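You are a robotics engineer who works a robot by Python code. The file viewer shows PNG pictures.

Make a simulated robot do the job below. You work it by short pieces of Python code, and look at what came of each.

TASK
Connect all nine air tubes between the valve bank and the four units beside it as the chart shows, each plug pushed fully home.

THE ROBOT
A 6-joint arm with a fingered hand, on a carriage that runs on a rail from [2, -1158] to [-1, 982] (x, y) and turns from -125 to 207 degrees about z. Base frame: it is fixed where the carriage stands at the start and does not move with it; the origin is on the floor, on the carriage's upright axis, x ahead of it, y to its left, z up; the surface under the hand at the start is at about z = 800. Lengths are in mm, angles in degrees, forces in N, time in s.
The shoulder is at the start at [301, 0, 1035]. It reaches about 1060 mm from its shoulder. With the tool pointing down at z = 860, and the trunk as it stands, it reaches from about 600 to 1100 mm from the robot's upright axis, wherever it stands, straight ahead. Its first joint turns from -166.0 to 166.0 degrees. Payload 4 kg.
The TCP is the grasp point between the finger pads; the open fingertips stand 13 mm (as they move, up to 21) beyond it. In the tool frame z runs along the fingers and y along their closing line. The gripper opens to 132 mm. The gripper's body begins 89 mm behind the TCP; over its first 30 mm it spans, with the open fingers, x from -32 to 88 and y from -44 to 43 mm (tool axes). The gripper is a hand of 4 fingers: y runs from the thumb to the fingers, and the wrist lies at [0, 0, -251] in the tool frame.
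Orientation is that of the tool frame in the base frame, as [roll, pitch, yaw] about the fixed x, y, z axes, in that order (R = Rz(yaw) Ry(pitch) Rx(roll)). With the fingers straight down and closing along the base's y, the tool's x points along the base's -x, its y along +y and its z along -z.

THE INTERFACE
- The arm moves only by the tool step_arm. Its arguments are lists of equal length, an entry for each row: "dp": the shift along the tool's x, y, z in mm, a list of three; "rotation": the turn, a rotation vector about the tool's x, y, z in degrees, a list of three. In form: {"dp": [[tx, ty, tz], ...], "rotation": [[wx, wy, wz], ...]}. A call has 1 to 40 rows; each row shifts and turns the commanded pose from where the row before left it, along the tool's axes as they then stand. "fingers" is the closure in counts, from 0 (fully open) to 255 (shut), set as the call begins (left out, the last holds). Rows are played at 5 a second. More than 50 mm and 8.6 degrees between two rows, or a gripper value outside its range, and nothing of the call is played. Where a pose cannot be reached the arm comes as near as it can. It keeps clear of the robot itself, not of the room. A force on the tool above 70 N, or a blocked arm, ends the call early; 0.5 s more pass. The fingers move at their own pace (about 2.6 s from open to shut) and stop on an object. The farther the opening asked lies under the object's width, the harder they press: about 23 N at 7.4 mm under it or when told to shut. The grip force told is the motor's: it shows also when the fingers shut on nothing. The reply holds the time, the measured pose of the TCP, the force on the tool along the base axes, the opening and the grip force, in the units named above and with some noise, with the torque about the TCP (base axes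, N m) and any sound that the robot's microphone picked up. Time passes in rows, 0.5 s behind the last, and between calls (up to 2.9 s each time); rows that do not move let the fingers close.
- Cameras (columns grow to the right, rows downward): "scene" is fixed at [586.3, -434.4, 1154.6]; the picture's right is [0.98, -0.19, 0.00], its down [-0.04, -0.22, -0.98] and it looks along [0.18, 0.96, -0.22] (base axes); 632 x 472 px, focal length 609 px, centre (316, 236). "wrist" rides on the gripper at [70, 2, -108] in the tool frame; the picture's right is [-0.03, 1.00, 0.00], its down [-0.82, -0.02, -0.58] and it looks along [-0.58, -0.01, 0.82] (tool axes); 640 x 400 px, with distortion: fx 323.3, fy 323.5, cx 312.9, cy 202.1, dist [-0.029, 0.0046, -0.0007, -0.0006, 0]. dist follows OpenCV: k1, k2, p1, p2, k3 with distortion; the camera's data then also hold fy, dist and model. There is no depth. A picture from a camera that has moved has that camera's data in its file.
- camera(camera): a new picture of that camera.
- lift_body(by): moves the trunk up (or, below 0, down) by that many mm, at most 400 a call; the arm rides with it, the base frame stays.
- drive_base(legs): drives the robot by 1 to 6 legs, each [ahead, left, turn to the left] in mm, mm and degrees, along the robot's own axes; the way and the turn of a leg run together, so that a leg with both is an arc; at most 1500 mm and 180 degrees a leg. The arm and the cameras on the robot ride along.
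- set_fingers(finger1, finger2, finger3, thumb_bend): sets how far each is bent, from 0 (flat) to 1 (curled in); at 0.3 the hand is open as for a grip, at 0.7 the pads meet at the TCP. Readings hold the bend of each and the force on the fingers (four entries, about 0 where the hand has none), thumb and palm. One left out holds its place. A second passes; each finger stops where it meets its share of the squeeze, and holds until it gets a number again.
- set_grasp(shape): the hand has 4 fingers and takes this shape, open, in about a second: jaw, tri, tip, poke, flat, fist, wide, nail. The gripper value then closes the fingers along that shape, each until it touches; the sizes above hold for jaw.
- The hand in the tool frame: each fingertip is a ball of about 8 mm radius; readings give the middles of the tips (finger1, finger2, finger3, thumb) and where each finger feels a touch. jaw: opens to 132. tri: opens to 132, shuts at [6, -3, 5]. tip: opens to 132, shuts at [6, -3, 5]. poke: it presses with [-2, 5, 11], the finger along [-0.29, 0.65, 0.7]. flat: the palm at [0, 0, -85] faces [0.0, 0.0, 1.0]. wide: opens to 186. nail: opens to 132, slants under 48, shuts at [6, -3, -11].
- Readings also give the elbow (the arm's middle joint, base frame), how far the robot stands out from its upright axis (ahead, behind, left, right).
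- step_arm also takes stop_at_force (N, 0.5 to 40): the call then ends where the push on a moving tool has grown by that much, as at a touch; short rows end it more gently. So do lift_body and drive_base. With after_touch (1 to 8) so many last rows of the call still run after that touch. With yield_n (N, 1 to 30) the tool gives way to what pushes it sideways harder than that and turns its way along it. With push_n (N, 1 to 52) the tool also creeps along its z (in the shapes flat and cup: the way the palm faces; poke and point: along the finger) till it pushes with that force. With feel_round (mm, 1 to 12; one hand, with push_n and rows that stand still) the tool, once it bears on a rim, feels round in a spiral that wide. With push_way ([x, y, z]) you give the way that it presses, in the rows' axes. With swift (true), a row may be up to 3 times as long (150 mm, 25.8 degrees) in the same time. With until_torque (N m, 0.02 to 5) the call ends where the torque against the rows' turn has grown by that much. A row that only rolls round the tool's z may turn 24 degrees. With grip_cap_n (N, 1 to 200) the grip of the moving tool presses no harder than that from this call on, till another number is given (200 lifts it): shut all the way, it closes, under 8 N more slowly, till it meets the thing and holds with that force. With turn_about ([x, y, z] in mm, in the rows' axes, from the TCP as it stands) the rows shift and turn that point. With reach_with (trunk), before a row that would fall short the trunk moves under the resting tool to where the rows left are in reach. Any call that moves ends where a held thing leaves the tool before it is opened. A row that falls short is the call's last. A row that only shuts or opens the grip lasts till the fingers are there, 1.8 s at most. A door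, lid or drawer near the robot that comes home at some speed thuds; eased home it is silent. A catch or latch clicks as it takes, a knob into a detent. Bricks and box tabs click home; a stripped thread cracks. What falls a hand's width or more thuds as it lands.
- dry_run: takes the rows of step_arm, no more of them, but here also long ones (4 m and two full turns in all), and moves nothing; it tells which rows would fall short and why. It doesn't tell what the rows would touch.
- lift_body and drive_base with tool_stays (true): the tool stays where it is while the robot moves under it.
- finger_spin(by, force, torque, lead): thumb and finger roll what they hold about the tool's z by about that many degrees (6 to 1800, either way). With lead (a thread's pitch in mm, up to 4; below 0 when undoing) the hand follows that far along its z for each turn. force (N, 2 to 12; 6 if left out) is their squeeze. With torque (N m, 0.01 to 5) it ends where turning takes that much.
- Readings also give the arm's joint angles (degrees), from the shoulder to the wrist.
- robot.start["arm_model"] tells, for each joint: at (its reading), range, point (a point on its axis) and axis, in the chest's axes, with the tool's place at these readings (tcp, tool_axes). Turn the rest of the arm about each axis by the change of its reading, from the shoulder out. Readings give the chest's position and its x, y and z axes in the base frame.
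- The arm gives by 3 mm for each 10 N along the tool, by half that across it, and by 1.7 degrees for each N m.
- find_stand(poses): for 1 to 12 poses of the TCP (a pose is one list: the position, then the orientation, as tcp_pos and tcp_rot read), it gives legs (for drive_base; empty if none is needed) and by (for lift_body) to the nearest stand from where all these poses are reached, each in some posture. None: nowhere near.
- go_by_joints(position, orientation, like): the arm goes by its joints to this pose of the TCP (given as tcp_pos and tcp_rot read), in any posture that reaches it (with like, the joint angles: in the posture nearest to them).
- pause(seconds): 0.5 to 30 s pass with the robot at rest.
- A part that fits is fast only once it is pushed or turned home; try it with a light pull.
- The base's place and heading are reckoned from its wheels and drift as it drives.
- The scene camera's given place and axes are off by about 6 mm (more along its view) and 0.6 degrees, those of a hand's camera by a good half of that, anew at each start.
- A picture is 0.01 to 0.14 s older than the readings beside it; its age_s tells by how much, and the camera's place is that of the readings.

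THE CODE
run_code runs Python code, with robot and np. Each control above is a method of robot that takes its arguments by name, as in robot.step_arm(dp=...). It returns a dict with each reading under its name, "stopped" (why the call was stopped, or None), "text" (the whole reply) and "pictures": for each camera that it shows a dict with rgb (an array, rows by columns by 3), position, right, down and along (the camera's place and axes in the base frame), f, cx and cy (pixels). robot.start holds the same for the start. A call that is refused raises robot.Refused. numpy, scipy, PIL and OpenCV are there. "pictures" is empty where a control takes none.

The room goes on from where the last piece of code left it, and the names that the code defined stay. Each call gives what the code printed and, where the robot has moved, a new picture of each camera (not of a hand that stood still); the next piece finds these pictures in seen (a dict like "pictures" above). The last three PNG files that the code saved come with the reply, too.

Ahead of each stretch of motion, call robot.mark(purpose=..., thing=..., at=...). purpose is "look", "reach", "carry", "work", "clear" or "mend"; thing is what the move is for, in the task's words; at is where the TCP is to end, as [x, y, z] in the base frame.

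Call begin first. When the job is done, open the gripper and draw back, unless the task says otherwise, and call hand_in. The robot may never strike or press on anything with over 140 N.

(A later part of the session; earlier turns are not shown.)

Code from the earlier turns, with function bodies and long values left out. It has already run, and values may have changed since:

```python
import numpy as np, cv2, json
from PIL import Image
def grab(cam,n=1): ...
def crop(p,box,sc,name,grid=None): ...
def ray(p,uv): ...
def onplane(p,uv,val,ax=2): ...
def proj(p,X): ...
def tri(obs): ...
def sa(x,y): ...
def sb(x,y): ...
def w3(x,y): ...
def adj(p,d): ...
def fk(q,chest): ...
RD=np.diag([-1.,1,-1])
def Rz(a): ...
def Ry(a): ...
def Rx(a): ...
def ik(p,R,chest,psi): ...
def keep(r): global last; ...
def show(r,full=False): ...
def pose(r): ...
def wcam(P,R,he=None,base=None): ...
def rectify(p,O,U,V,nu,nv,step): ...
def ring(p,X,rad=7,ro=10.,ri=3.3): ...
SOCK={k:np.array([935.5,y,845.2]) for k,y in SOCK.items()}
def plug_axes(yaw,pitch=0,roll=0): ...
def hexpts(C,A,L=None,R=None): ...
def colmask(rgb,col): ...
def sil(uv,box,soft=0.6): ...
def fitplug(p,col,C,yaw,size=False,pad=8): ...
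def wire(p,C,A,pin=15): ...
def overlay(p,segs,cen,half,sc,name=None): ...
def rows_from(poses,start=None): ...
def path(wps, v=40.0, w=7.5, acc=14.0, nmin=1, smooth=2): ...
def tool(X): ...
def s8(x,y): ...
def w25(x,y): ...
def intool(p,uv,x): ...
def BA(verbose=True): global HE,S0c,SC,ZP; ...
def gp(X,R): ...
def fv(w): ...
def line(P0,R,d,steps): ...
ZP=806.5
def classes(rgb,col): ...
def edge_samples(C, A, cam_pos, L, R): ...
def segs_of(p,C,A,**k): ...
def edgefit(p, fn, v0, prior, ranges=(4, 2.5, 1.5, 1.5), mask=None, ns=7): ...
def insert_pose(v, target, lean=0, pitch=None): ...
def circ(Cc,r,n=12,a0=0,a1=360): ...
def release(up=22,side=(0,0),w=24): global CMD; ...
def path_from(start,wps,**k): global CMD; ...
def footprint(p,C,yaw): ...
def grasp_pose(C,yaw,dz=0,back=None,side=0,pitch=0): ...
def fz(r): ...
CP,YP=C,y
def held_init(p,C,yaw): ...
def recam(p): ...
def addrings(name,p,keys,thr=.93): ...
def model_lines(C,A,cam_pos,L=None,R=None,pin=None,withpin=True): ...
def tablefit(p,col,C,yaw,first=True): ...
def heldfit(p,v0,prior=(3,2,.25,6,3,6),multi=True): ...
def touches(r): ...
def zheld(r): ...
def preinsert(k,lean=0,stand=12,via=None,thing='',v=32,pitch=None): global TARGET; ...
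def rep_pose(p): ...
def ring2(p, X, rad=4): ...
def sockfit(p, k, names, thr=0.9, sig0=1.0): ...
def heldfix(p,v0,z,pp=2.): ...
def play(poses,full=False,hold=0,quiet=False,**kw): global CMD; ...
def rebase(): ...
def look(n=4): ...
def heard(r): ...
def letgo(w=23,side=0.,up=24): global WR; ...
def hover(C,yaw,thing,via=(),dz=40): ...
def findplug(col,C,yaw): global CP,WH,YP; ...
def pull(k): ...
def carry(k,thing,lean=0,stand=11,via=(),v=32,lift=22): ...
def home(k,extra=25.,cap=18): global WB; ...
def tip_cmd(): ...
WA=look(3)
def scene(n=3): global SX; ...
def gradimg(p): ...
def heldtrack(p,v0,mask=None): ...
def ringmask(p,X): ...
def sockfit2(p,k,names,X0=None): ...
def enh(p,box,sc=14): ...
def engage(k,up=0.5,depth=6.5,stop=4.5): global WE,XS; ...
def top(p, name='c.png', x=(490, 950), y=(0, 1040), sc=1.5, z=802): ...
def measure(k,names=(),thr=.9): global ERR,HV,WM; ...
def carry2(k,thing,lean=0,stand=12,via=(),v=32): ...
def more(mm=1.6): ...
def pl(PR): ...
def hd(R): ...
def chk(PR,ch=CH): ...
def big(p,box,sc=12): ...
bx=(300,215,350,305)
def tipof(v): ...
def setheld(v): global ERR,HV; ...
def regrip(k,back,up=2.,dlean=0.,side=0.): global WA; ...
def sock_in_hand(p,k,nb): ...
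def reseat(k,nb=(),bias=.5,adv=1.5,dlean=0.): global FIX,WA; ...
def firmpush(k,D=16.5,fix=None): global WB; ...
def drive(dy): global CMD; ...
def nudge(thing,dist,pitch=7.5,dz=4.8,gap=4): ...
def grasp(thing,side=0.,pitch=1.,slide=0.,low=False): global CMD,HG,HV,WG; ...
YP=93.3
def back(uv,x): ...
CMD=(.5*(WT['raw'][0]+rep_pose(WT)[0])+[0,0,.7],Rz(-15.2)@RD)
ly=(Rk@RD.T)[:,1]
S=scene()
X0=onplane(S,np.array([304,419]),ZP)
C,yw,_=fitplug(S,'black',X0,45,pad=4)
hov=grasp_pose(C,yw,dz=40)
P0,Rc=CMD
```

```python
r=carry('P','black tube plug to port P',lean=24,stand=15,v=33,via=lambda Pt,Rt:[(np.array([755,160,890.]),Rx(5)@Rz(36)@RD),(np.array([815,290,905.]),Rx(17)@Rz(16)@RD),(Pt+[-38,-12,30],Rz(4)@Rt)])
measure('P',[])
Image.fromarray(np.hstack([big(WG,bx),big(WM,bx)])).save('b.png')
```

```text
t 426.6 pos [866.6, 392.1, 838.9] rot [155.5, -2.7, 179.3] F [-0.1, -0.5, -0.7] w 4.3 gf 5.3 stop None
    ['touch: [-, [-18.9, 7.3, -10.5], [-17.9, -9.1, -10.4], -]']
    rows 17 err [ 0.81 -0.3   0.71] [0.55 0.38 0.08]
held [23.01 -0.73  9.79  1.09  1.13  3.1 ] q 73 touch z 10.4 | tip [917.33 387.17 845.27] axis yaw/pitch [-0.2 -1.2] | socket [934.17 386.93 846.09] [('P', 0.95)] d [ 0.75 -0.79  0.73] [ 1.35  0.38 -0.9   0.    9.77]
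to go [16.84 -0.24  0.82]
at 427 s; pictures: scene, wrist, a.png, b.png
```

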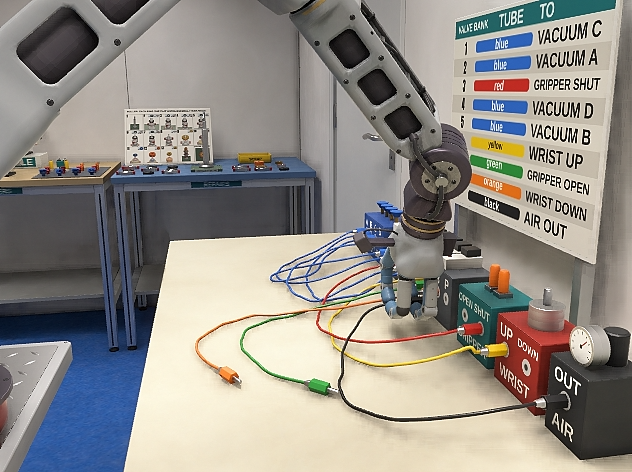

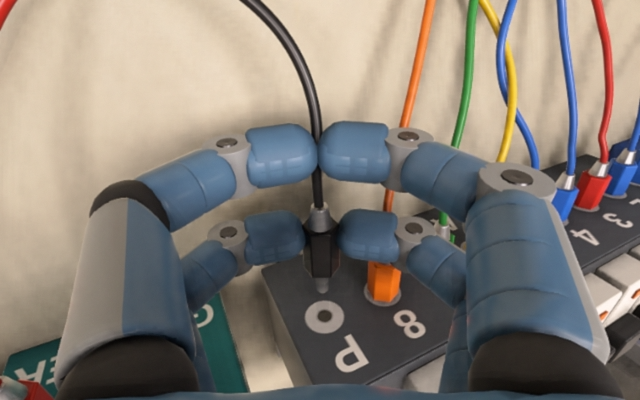

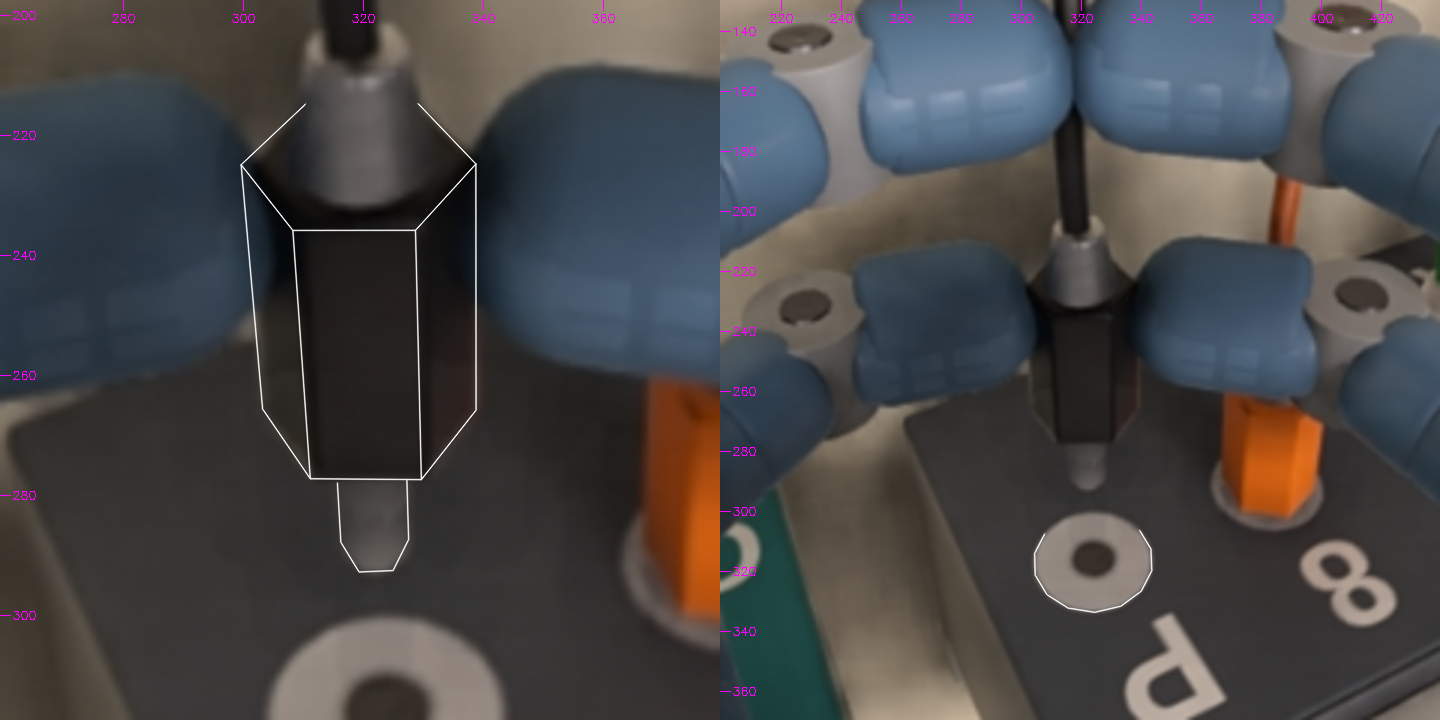

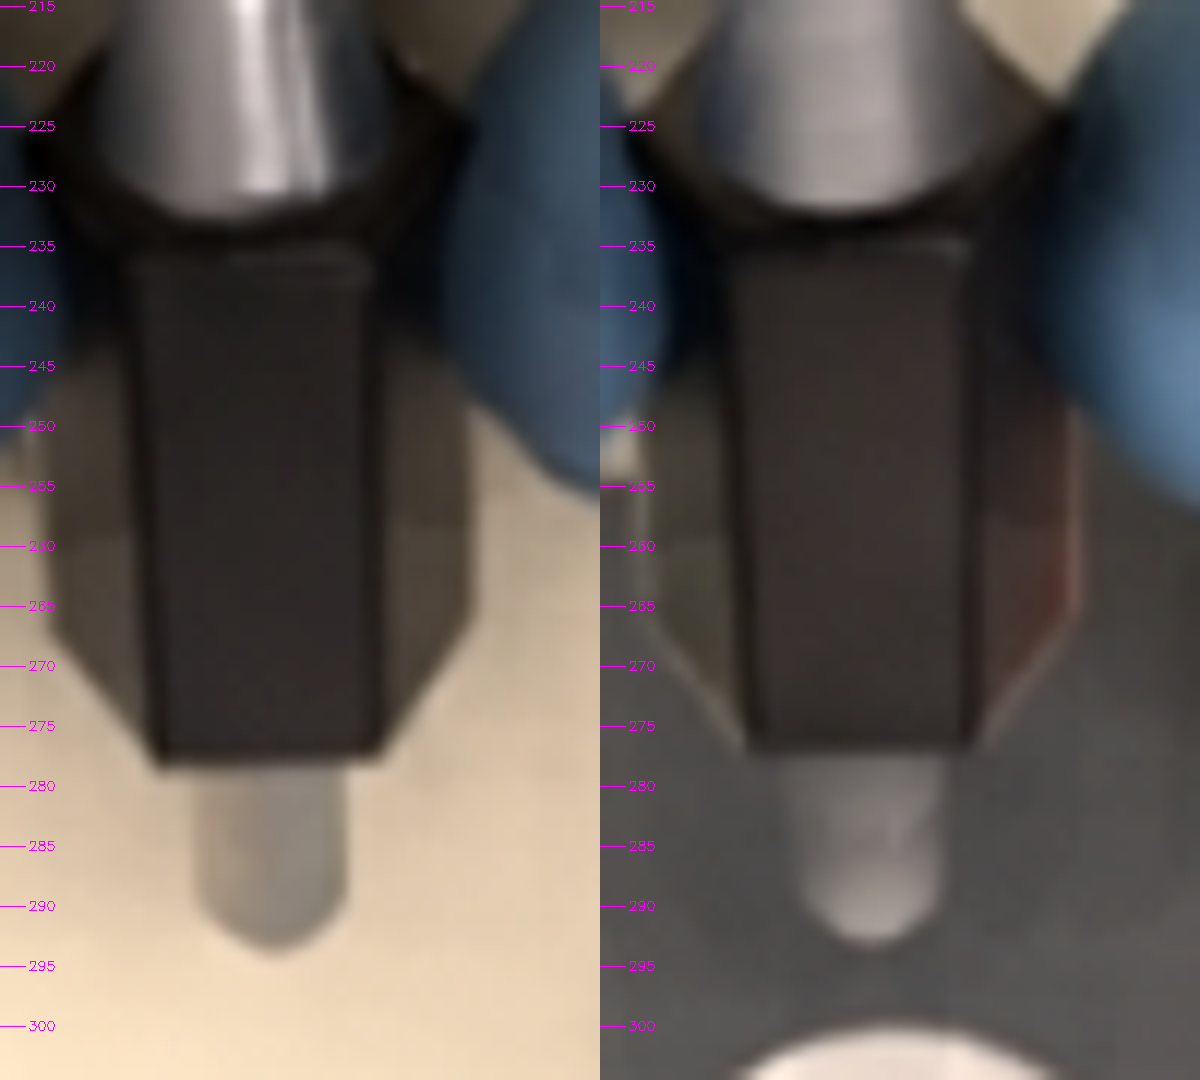

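```python
d=engage('P',up=.6,depth=8.3,stop=6.0)
```

```text
t 429.5 pos [890.9, 392.3, 841.0] rot [155.4, -2.3, 179.3] F [-2.4, -0.3, 0.4] w 4.3 gf 5.3 stop None
    ['touch: [-, [-19.1, 7.0, -9.2], [-18.3, -9.5, -10.2], -]']
   bend [0.75, 0.72, 0.72, 0.61] ff [0.1, 3.3, 3.5, 0.0, 0.0, 0.1] tips [[17.4, 6.1, -9.4], [-17.5, 13.6, -11.2], [-18.3, -15.4, -11.1], [18.2, -8.8, -10.2]] q [-13.0, 44.1, 0.0, 92.0, 35.1, 45.9, -101.2] M [0.0, -0.06, -0.01]
    rows 12 err [-0.23  0.46  1.26] [ 0.64 -0.03  0.08]
depth 7.3
at 430 s; pictures: scene, wrist, a.png
```

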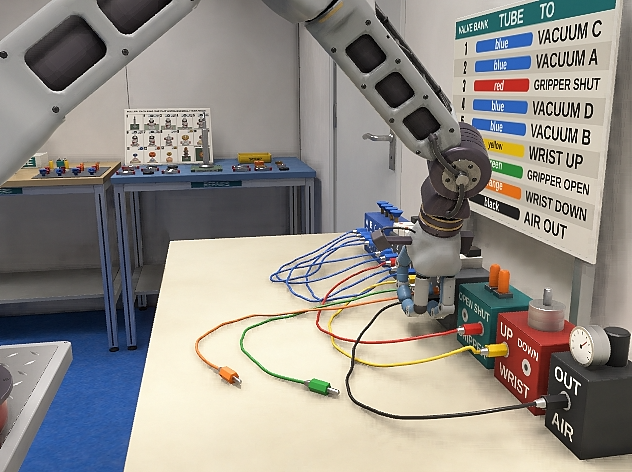

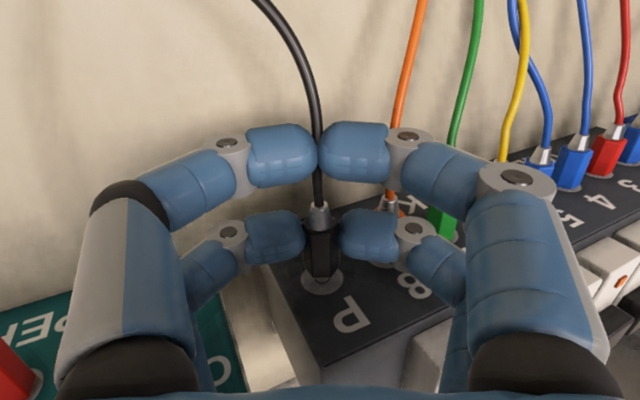

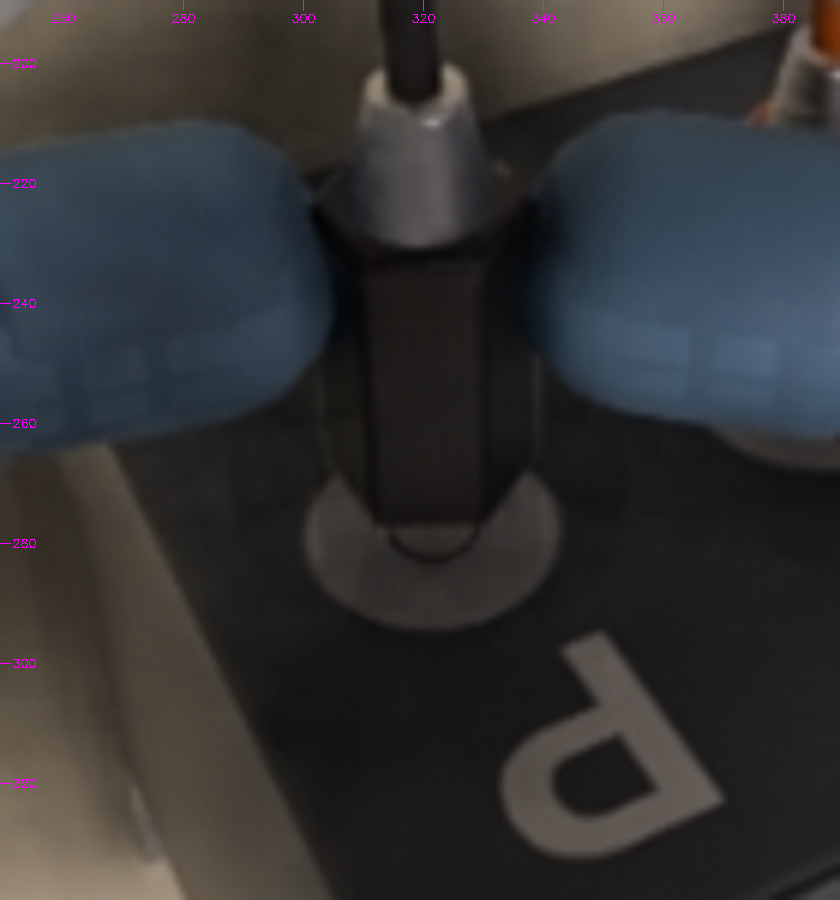

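```python
for k in SOCK: SOCK[k]=SOCK[k]+[1.6,-.7,0]
reseat('P',nb=[],adv=1.5,bias=.1)
```

```text
t 431.1 pos [890.9, 391.1, 837.9] rot [155.7, 0.0, 180.0] F [-0.5, -0.2, -0.3] w 21.0 gf 0.1 stop None
    rows 2 err [0.36 0.23 0.52] [ 0.3 -0.  -0. ]
socket in hand [43.28  0.56  9.22] [43.03 -0.19  9.74] 37
fix [-0.72  0.46 -0.88]
at 431 s; pictures: scene, wrist, b.png
```

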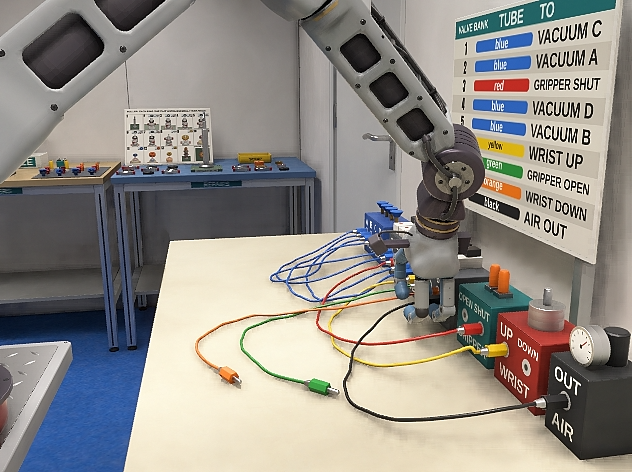

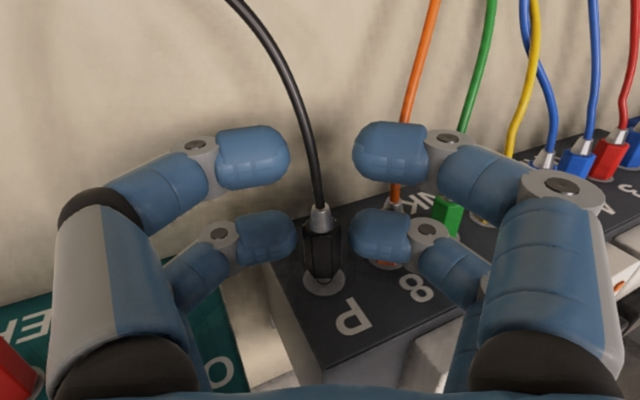

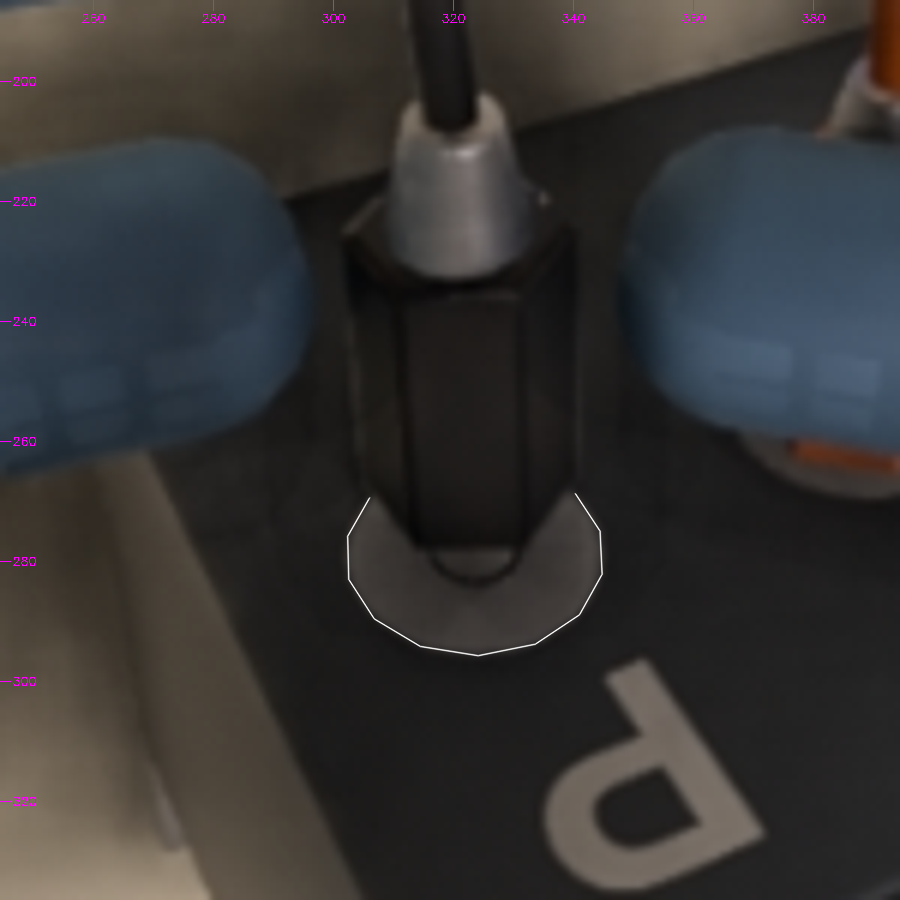

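```python
ok=firmpush('P',D=15,fix=[0,0,0]);print(ok)
if ok: print(pull('P'))
S=scene();top(S)
```

```text
t 432.9 pos [890.0, 391.3, 838.3] rot [155.7, -0.1, 180.0] F [0.5, -0.1, 0.1] w 3.1 gf 14.6 stop None
    ['mean force: [-0.09, -0.04, -0.02]', 'touch: [-, [-19.4, 8.0, -9.9], [-18.8, -7.9, -9.7], -]']
   bend [0.76, 0.73, 0.73, 0.61] ff [0.0, 11.4, 12.2, 0.0, 0.0, 0.0] tips [[18.1, 4.5, -10.5], [-18.2, 12.7, -12.0], [-18.6, -13.2, -11.2], [17.4, -8.7, -10.3]] q [-13.1, 43.5, 0.0, 93.7, 36.0, 43.1, -103.7] M [-0.02, 0.04, 0.01]
    rows 1 err [-0.54  0.43  0.92] [ 0.3  0.1 -0. ]
t 435.0 pos [899.6, 389.5, 838.8] rot [155.6, -0.1, -179.9] F [-17.0, -3.3, 3.5] w 3.8 gf 5.6 stop None
    ['touch: [-, [-18.9, 8.8, -9.0], [-19.2, -5.7, -9.2], -]']
   bend [0.76, 0.72, 0.73, 0.6] ff [0.0, 7.4, 4.1, 0.0, 0.1, 0.1] tips [[18.7, 4.1, -10.3], [-17.9, 14.5, -12.0], [-18.2, -12.0, -11.6], [18.1, -9.7, -10.3]] q [-12.8, 44.4, 0.0, 91.6, 35.2, 44.3, -103.0] M [0.02, -0.24, 0.01]
    rows 8 err [-5.94 -1.37  1.42] [0.4 0.1 0.1]
False
at 435 s; pictures: scene, wrist, a.png, c.png
```

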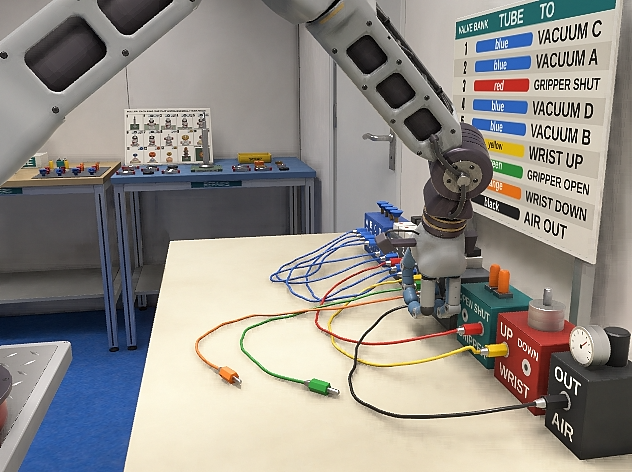

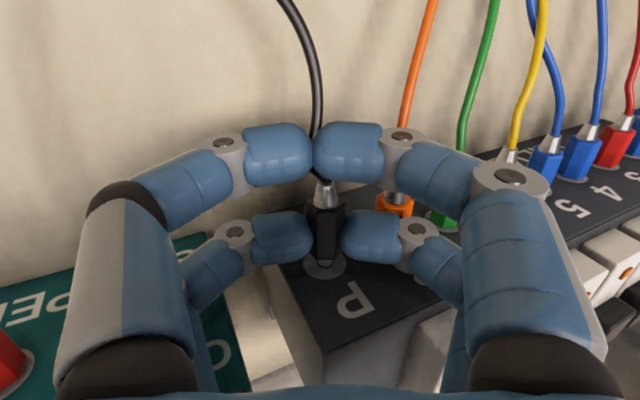

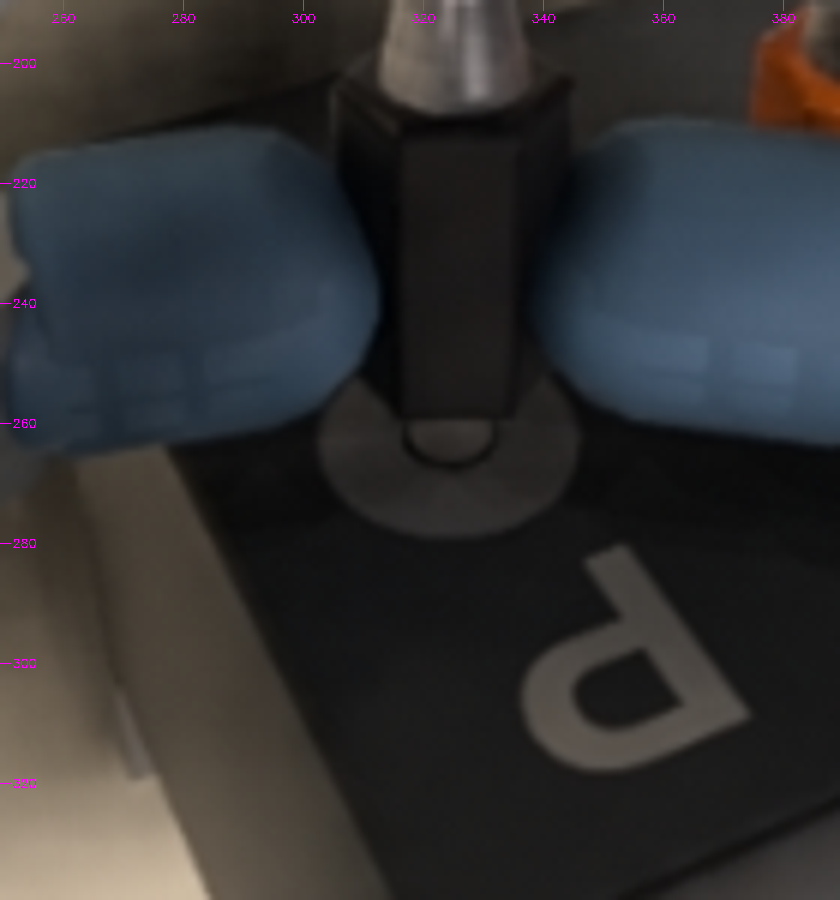

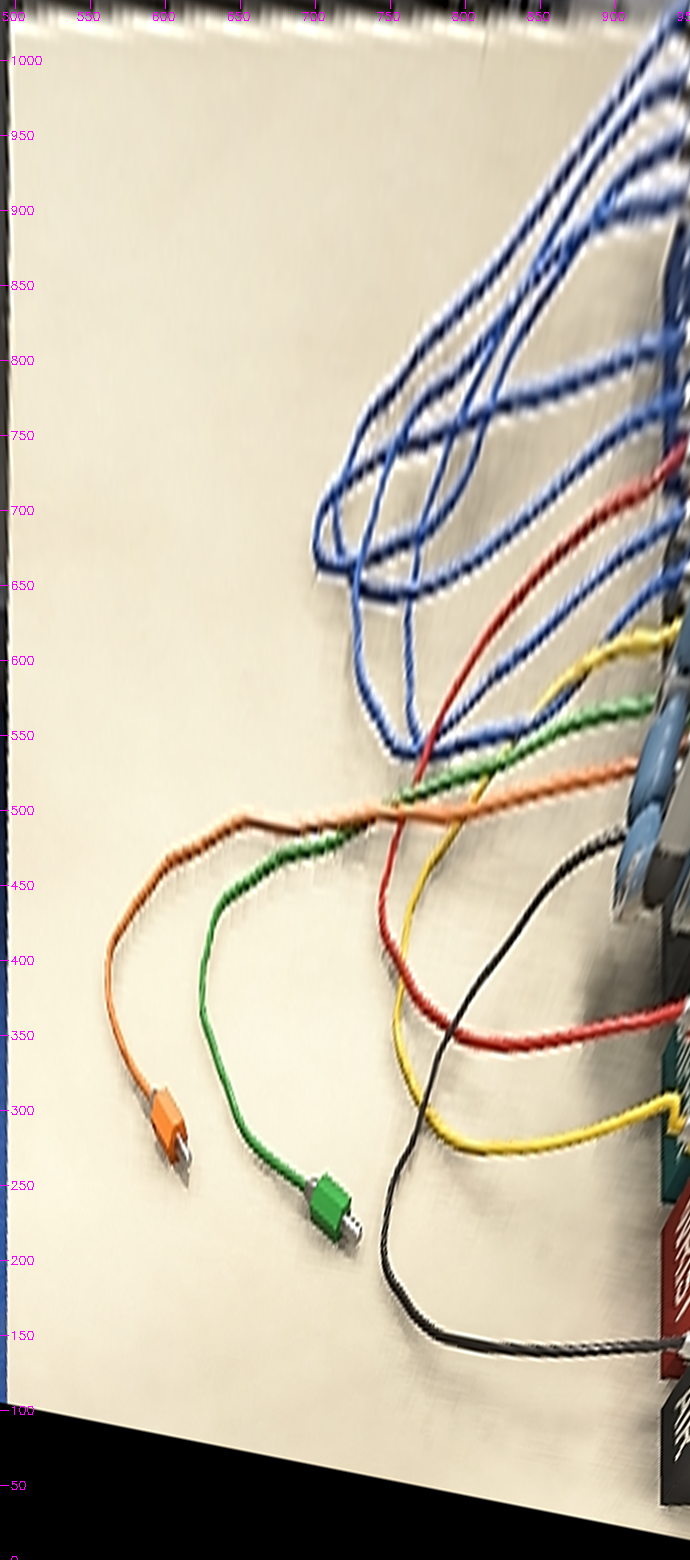

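```python
regrip('P',15,up=-1.1,side=.4)
a,b,q,sg=sock_in_hand(WA,'P',[]);print(a,b,q)
```

```text
t 435.7 pos [896.2, 390.1, 838.9] rot [155.7, 0.1, 179.9] F [-3.4, -3.0, 1.9] w 3.8 gf 5.3 stop None
    ['touch: [-, [-18.1, 8.5, -9.0], [-18.3, -7.0, -8.6], -]']
    rows 1 err [-2.8  -0.77  1.52] [ 0.3 -0.1 -0.1]
t 436.5 pos [890.1, 392.2, 838.1] rot [155.7, 0.0, 179.9] F [0.5, 0.3, 0.0] w 18.7 gf 0.0 stop None
    rows 2 err [-0.44  0.51  1.56] [ 0.3 -0.  -0.1]
[43.59 -0.37 10.26] [43.2  -0.96 10.36] 36.74234614174766
at 437 s; pictures: scene, wrist, b.png
```

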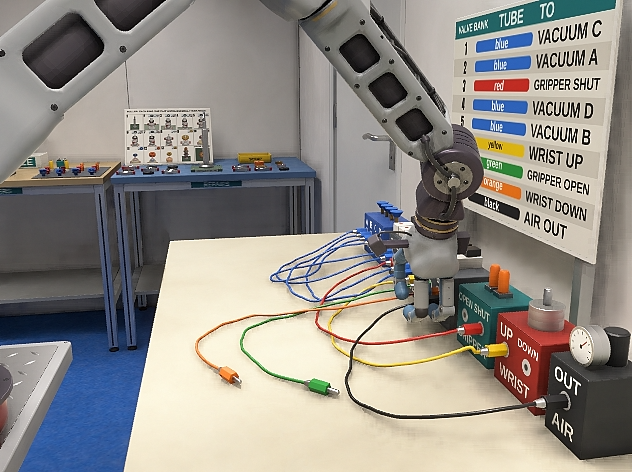

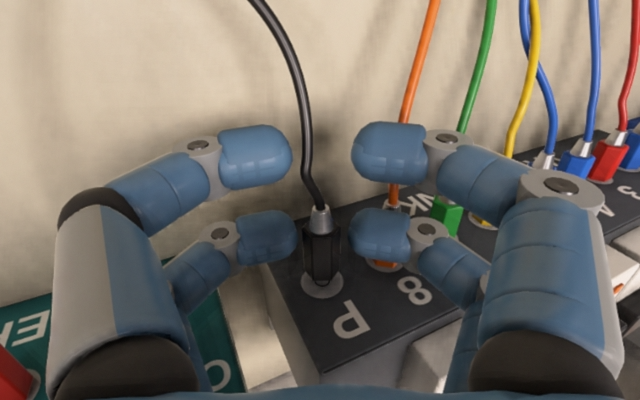

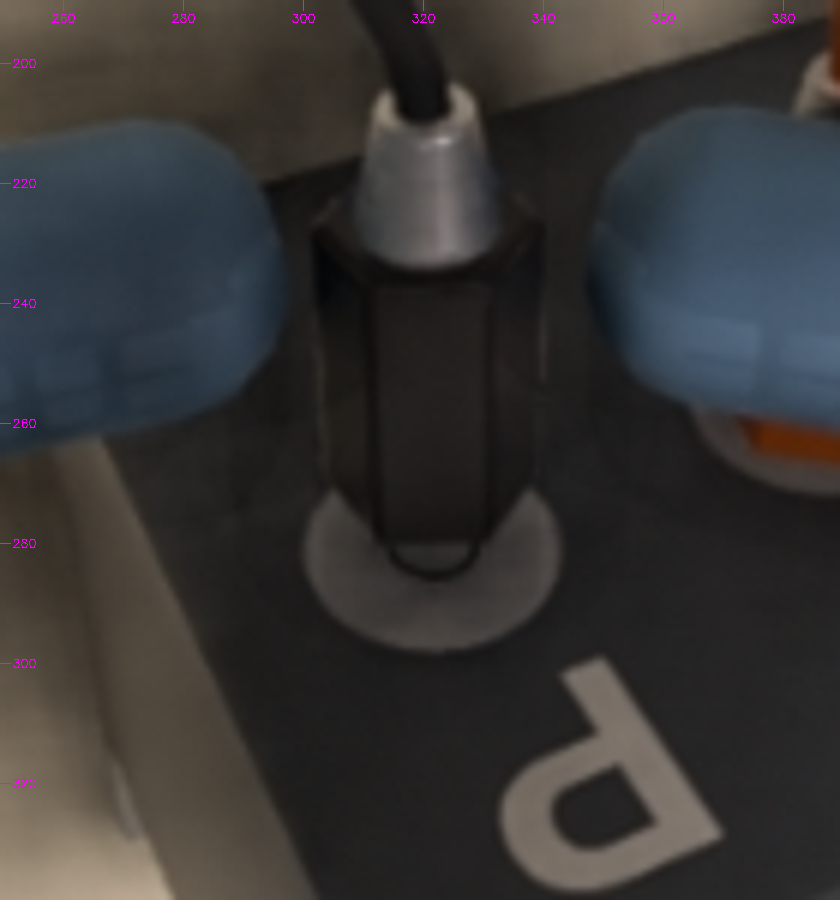

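```python
P0,Rc=CMD;P0=P0+(Rc@RD.T)@np.array([.8,-.3,.3-.6])
robot.mark(purpose='work',thing='push the plug home in socket P',at=(P0+[10,0,0]).round().tolist())
r=play([(P0,Rc)],True,fingers=255,grip_cap_n=18)
if r['gripper_force']<1: r=play([(P0,Rc)]*3,True)
if r['gripper_force']>16.5:
    r=play(line(P0,Rc,[1,0,0],[15/7]*7),True,stop_at_force=26,hold=1)
    ok=bool(heard(r));print(ok)
    WB=look(3);crop(WB,(250,190,390,340),6,'a.png',20)
    if ok: print(pull('P'))
```

```text
t 438.1 pos [890.6, 390.7, 836.9] rot [155.7, 0.0, 179.9] F [-0.7, 0.6, -0.5] w 5.0 gf 18.0 stop None
    ['touch: [-, [-17.7, 7.5, -10.8], [-17.6, -7.7, -10.8], -]']
   bend [0.76, 0.71, 0.72, 0.6] ff [0.0, 2.5, 1.9, 0.1, 0.0, 0.0] tips [[17.8, 4.9, -10.1], [-17.7, 15.1, -11.1], [-17.6, -14.3, -10.6], [18.3, -10.6, -9.7]] q [-13.2, 43.5, 0.0, 93.8, 36.2, 42.9, -104.0] M [-0.01, 0.01, 0.01]
    rows 1 err [-0.63 -0.96  0.36] [ 0.3 -0.  -0.1]
t 439.8 pos [898.0, 392.0, 834.9] rot [155.7, -0.2, -179.9] F [-18.5, -0.7, 1.2] w 3.6 gf 17.8 stop None
    ['touch: [-, [-18.3, 9.3, -13.7], [-18.2, -7.2, -13.3], -]', 'heard: snap']
   bend [0.76, 0.73, 0.73, 0.61] ff [0.1, 15.3, 14.8, 0.0, 0.0, 0.0] tips [[17.9, 4.6, -11.2], [-18.1, 12.8, -12.5], [-17.8, -11.7, -13.0], [18.3, -9.5, -10.2]] q [-13.0, 44.7, 0.0, 91.7, 35.5, 43.9, -103.3] M [0.01, -0.26, -0.05]
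    rows 8 err [-8.23  0.34 -1.64] [0.3 0.2 0.1]
True
t 440.7 pos [897.2, 390.0, 836.1] rot [155.5, 0.1, 179.9] F [8.0, 0.9, -0.3] w 3.6 gf 18.7 stop None
    ['mean force: [7.17, 1.09, -0.09]', 'touch: [-, [-17.3, 8.9, -12.6], [-17.8, -6.4, -12.5], -]']
    rows 4 err [ 1.24 -1.66 -0.44] [ 0.5 -0.1 -0.1]
8.0
at 441 s; pictures: scene, wrist, a.png
```

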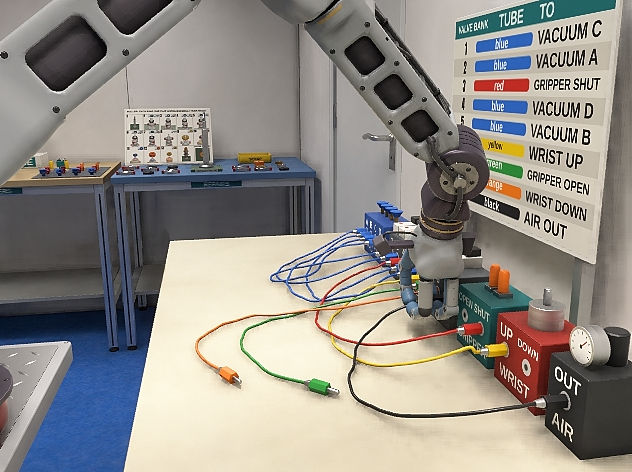

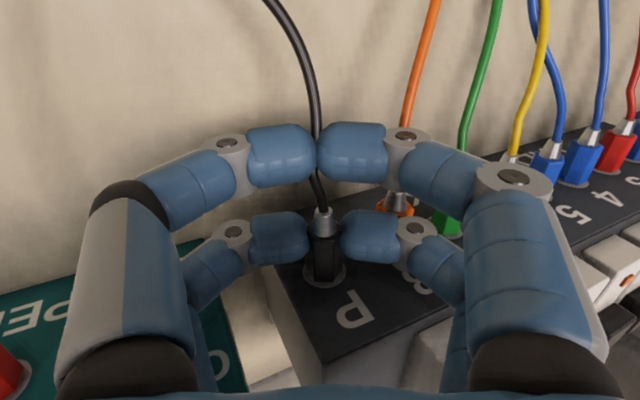

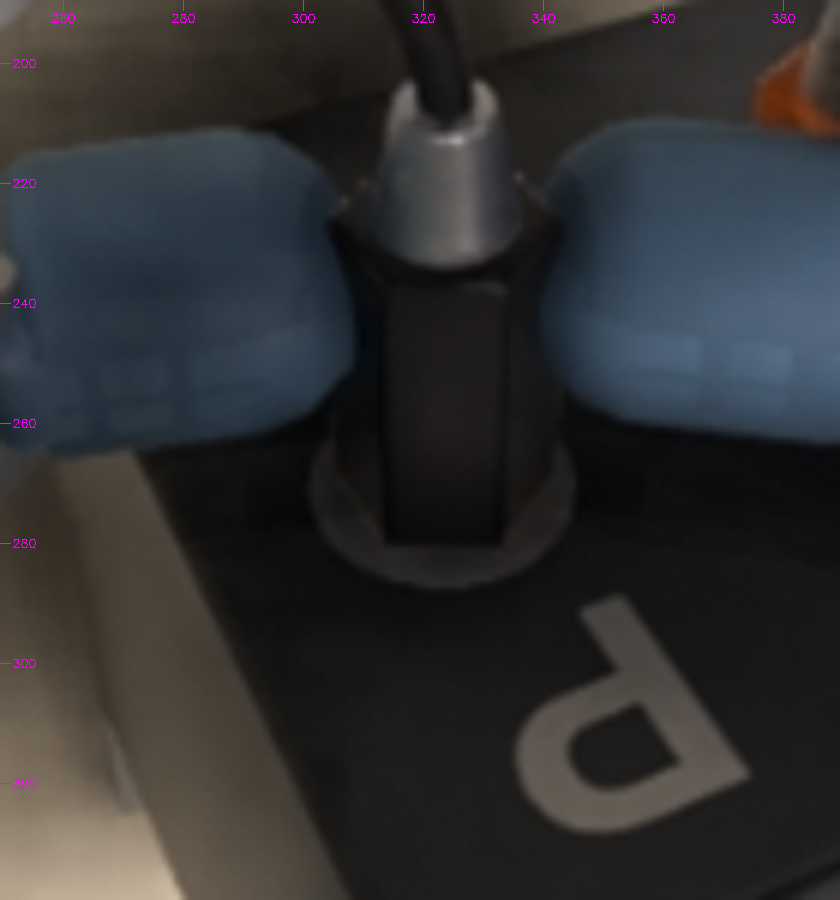

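```python
import inspect
print(SOCK)
S=scene()
Image.fromarray(S['rgb']).resize((1264,944),Image.LANCZOS).save('a.png')
top(S)
```

```text
{'OUT': array([932.97,  72.74, 846.25]), 'DOWN': array([933.14, 149.67, 846.26]), 'UP': array([933.25, 199.56, 846.26]), 'SHUT': array([933.4 , 267.45, 846.26]), 'OPEN': array([933.51, 317.42, 846.27]), 'P': array([933.66, 386.63, 846.25]), '8': array([933.74, 420.58, 846.26]), '7': array([933.81, 454.55, 846.26]), '6': array([933.89, 488.52, 846.26]), '5': array([933.96, 522.49, 846.26]), '4': array([934.03, 556.46, 846.26]), '3': array([934.1 , 590.44, 846.26]), '2': array([934.19, 624.42, 846.25]), '1': array([934.25, 658.43, 846.26]), 'D': array([934.43, 741.15, 846.27]), 'C': array([934.5 , 775.11, 846.25]), 'B': array([934.59, 809.09, 846.27]), 'A': array([934.68, 843.09, 846.28])}
at 441 s; pictures: a.png, c.png
```

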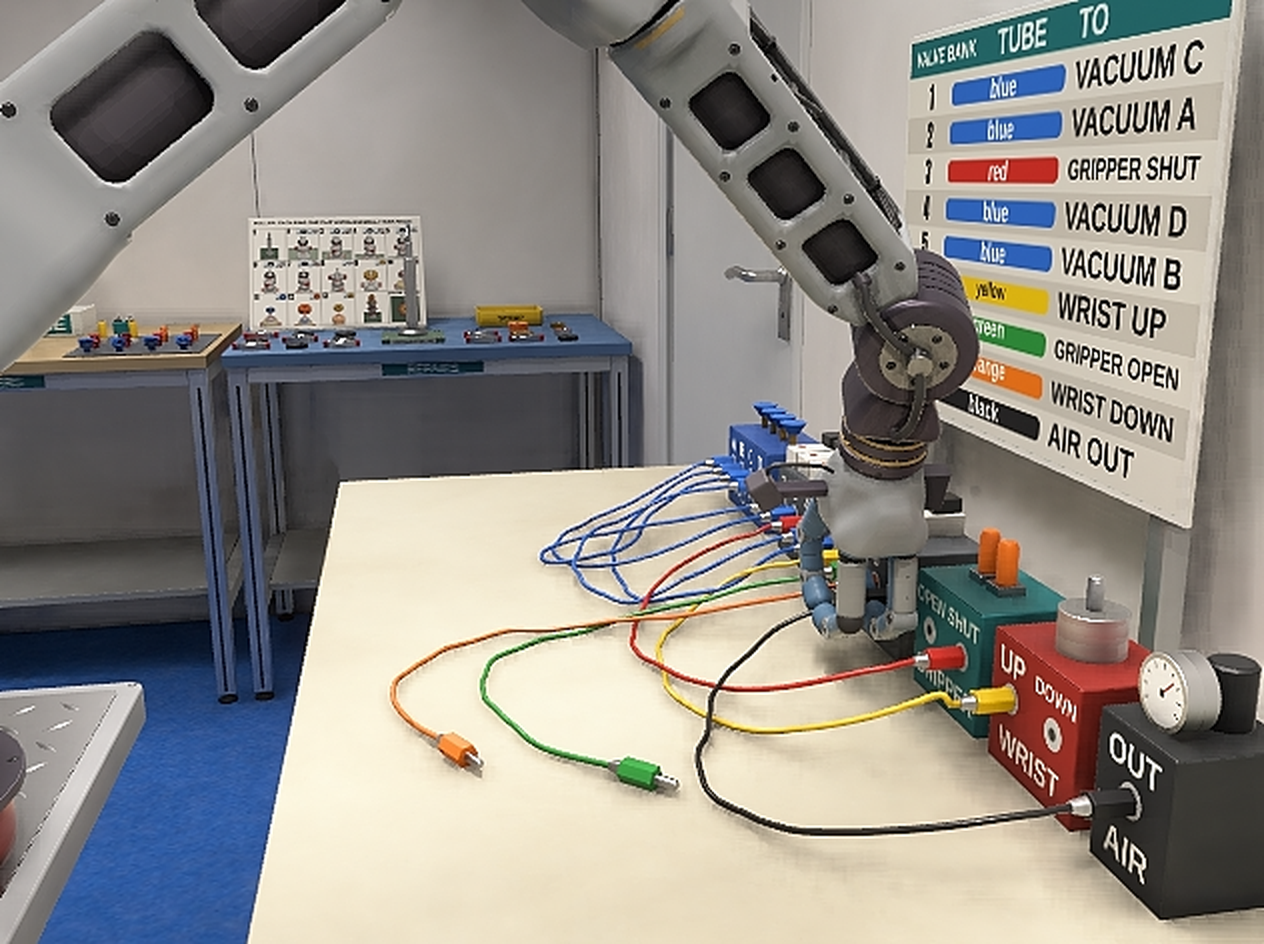

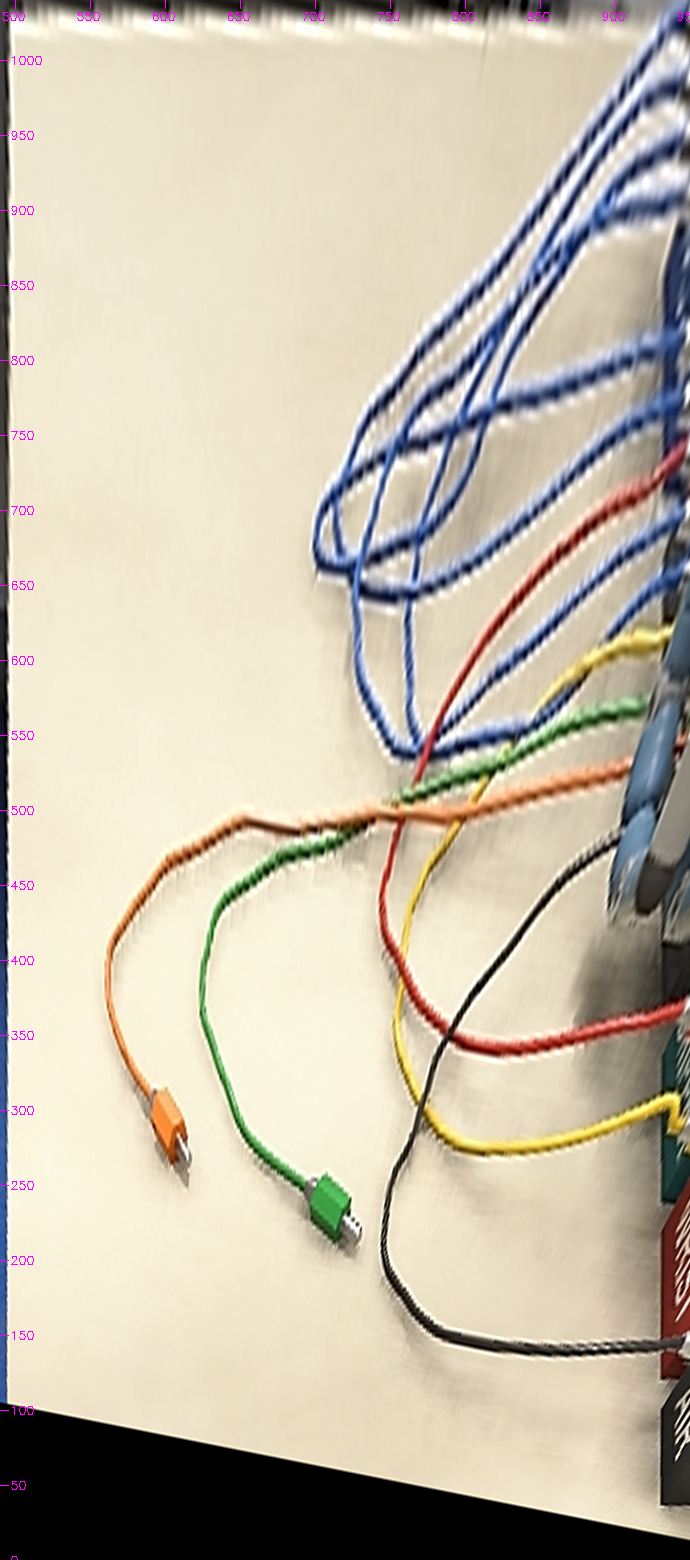

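```python
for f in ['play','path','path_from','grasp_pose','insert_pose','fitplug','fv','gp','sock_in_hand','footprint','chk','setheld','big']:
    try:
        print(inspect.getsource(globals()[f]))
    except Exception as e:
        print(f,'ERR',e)
C,yw,im=fitplug(S,'green',np.array([709,231,ZP]),-50,pad=5)
print(C,yw)
C2,yw2,im2=fitplug(S,'orange',np.array([602,290,ZP]),-68,pad=5)
print(C2,yw2)
print(CMD)
try:
    Image.fromarray(im).save('b.png')
except Exception as e: print(type(im),e)
```

```text
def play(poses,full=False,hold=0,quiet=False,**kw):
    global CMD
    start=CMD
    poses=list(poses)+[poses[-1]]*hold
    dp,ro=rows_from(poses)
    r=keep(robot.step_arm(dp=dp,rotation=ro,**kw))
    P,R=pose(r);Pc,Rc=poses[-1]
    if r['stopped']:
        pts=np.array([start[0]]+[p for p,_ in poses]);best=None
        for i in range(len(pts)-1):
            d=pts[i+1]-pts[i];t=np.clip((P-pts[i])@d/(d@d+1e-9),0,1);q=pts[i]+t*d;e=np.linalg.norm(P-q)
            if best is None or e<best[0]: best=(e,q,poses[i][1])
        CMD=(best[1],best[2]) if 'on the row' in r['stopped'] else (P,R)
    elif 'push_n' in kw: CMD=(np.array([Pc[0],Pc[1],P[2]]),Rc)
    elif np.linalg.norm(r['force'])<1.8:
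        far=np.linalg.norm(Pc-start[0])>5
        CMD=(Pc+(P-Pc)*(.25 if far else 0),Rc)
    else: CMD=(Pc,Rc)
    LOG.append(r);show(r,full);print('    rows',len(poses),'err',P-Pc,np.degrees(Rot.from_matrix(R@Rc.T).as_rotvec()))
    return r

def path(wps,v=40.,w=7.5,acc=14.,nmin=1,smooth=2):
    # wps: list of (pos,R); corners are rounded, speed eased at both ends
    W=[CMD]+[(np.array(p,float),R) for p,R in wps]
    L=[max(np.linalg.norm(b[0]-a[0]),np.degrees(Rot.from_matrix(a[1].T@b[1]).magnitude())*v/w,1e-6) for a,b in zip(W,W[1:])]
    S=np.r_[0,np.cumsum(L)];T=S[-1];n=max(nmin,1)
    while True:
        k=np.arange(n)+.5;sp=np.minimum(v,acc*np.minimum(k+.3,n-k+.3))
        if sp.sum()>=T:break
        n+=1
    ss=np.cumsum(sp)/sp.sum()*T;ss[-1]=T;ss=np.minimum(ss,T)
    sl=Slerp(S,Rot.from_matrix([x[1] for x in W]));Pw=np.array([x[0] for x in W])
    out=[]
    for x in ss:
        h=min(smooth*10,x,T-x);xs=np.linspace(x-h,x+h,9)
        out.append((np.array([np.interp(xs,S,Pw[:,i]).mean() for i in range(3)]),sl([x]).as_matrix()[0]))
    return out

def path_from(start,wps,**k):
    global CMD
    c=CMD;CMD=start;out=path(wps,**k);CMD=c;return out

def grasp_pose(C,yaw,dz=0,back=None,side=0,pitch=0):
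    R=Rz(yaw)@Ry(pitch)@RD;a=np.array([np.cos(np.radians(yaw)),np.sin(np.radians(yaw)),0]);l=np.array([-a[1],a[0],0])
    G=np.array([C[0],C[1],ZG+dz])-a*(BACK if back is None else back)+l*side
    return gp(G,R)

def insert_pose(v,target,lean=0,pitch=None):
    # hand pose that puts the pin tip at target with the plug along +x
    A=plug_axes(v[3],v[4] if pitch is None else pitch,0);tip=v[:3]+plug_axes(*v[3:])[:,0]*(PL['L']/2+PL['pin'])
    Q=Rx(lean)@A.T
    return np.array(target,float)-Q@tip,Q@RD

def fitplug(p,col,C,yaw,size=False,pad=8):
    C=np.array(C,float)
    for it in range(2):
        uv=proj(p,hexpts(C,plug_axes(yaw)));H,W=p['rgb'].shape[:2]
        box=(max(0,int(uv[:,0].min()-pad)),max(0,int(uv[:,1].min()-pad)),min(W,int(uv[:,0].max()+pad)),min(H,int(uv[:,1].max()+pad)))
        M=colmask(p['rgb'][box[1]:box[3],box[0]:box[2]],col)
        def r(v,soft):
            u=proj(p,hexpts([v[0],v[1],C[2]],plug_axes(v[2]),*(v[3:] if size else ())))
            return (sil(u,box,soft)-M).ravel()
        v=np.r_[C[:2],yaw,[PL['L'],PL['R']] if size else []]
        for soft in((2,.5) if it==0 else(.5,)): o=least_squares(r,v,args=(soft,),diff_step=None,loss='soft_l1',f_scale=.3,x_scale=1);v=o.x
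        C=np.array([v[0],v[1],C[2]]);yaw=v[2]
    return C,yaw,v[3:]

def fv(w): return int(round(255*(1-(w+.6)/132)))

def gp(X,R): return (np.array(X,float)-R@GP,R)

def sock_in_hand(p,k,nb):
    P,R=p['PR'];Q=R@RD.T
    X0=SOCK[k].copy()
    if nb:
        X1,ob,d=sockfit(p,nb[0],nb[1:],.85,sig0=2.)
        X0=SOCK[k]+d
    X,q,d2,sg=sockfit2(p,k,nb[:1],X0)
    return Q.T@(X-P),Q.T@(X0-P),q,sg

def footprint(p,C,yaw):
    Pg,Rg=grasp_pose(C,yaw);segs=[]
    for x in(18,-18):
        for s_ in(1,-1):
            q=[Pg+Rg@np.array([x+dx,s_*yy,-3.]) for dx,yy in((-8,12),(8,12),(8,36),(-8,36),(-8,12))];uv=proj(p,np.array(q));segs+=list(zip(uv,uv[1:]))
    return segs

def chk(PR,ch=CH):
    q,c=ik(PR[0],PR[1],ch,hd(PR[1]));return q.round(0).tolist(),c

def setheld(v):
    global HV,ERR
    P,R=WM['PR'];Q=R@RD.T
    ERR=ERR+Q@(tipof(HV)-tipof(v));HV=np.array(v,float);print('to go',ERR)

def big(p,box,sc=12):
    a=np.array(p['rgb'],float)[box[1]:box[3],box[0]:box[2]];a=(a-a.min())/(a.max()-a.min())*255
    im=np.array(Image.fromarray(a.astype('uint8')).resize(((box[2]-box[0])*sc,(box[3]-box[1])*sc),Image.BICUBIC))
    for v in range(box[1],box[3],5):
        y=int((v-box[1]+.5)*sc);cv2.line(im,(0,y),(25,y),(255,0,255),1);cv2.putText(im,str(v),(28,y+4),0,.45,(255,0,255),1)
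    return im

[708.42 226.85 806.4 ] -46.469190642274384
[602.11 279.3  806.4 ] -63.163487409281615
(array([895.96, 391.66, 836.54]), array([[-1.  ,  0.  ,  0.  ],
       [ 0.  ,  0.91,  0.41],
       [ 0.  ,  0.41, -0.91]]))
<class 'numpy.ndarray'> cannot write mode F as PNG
at 441 s; pictures: none, as the robot has not moved
```

```python
im=letgo()
print(CMD[0])
hover(C,yw,'green tube, free plug',via=[(np.array([868,360,892.]),Rx(17)@Rz(-4)@RD),(np.array([770,280,900.]),Rx(3)@Rz(-33)@RD)])
Image.fromarray(findplug('green',C,yw)).save('b.png');print(CP,YP)
try: Image.fromarray(np.array(im)).save('a.png')
except Exception as e: print(e)
```

```text
t 442.0 pos [888.2, 382.1, 859.2] rot [155.5, 0.1, 179.9] F [-0.3, -0.4, 0.1] w 25.0 gf 0.0 stop None
    rows 4 err [-0.76  0.2   0.74] [ 0.5 -0.1 -0.1]
[888.77 381.95 858.65]
t 444.7 pos [691.5, 242.9, 836.9] rot [179.4, -0.2, 133.5] F [0.4, -0.2, 0.3] w 25.0 gf 0.1 stop None
    rows 11 err [-0.56 -0.96 -0.1 ] [ 0.56 -0.3  -0.03]
plug [709.79 226.02 806.4 ] -42.0 q 80
[709.79 226.02 806.4 ] -42.02069532450008
at 445 s; pictures: scene, wrist, b.png, a.png
```

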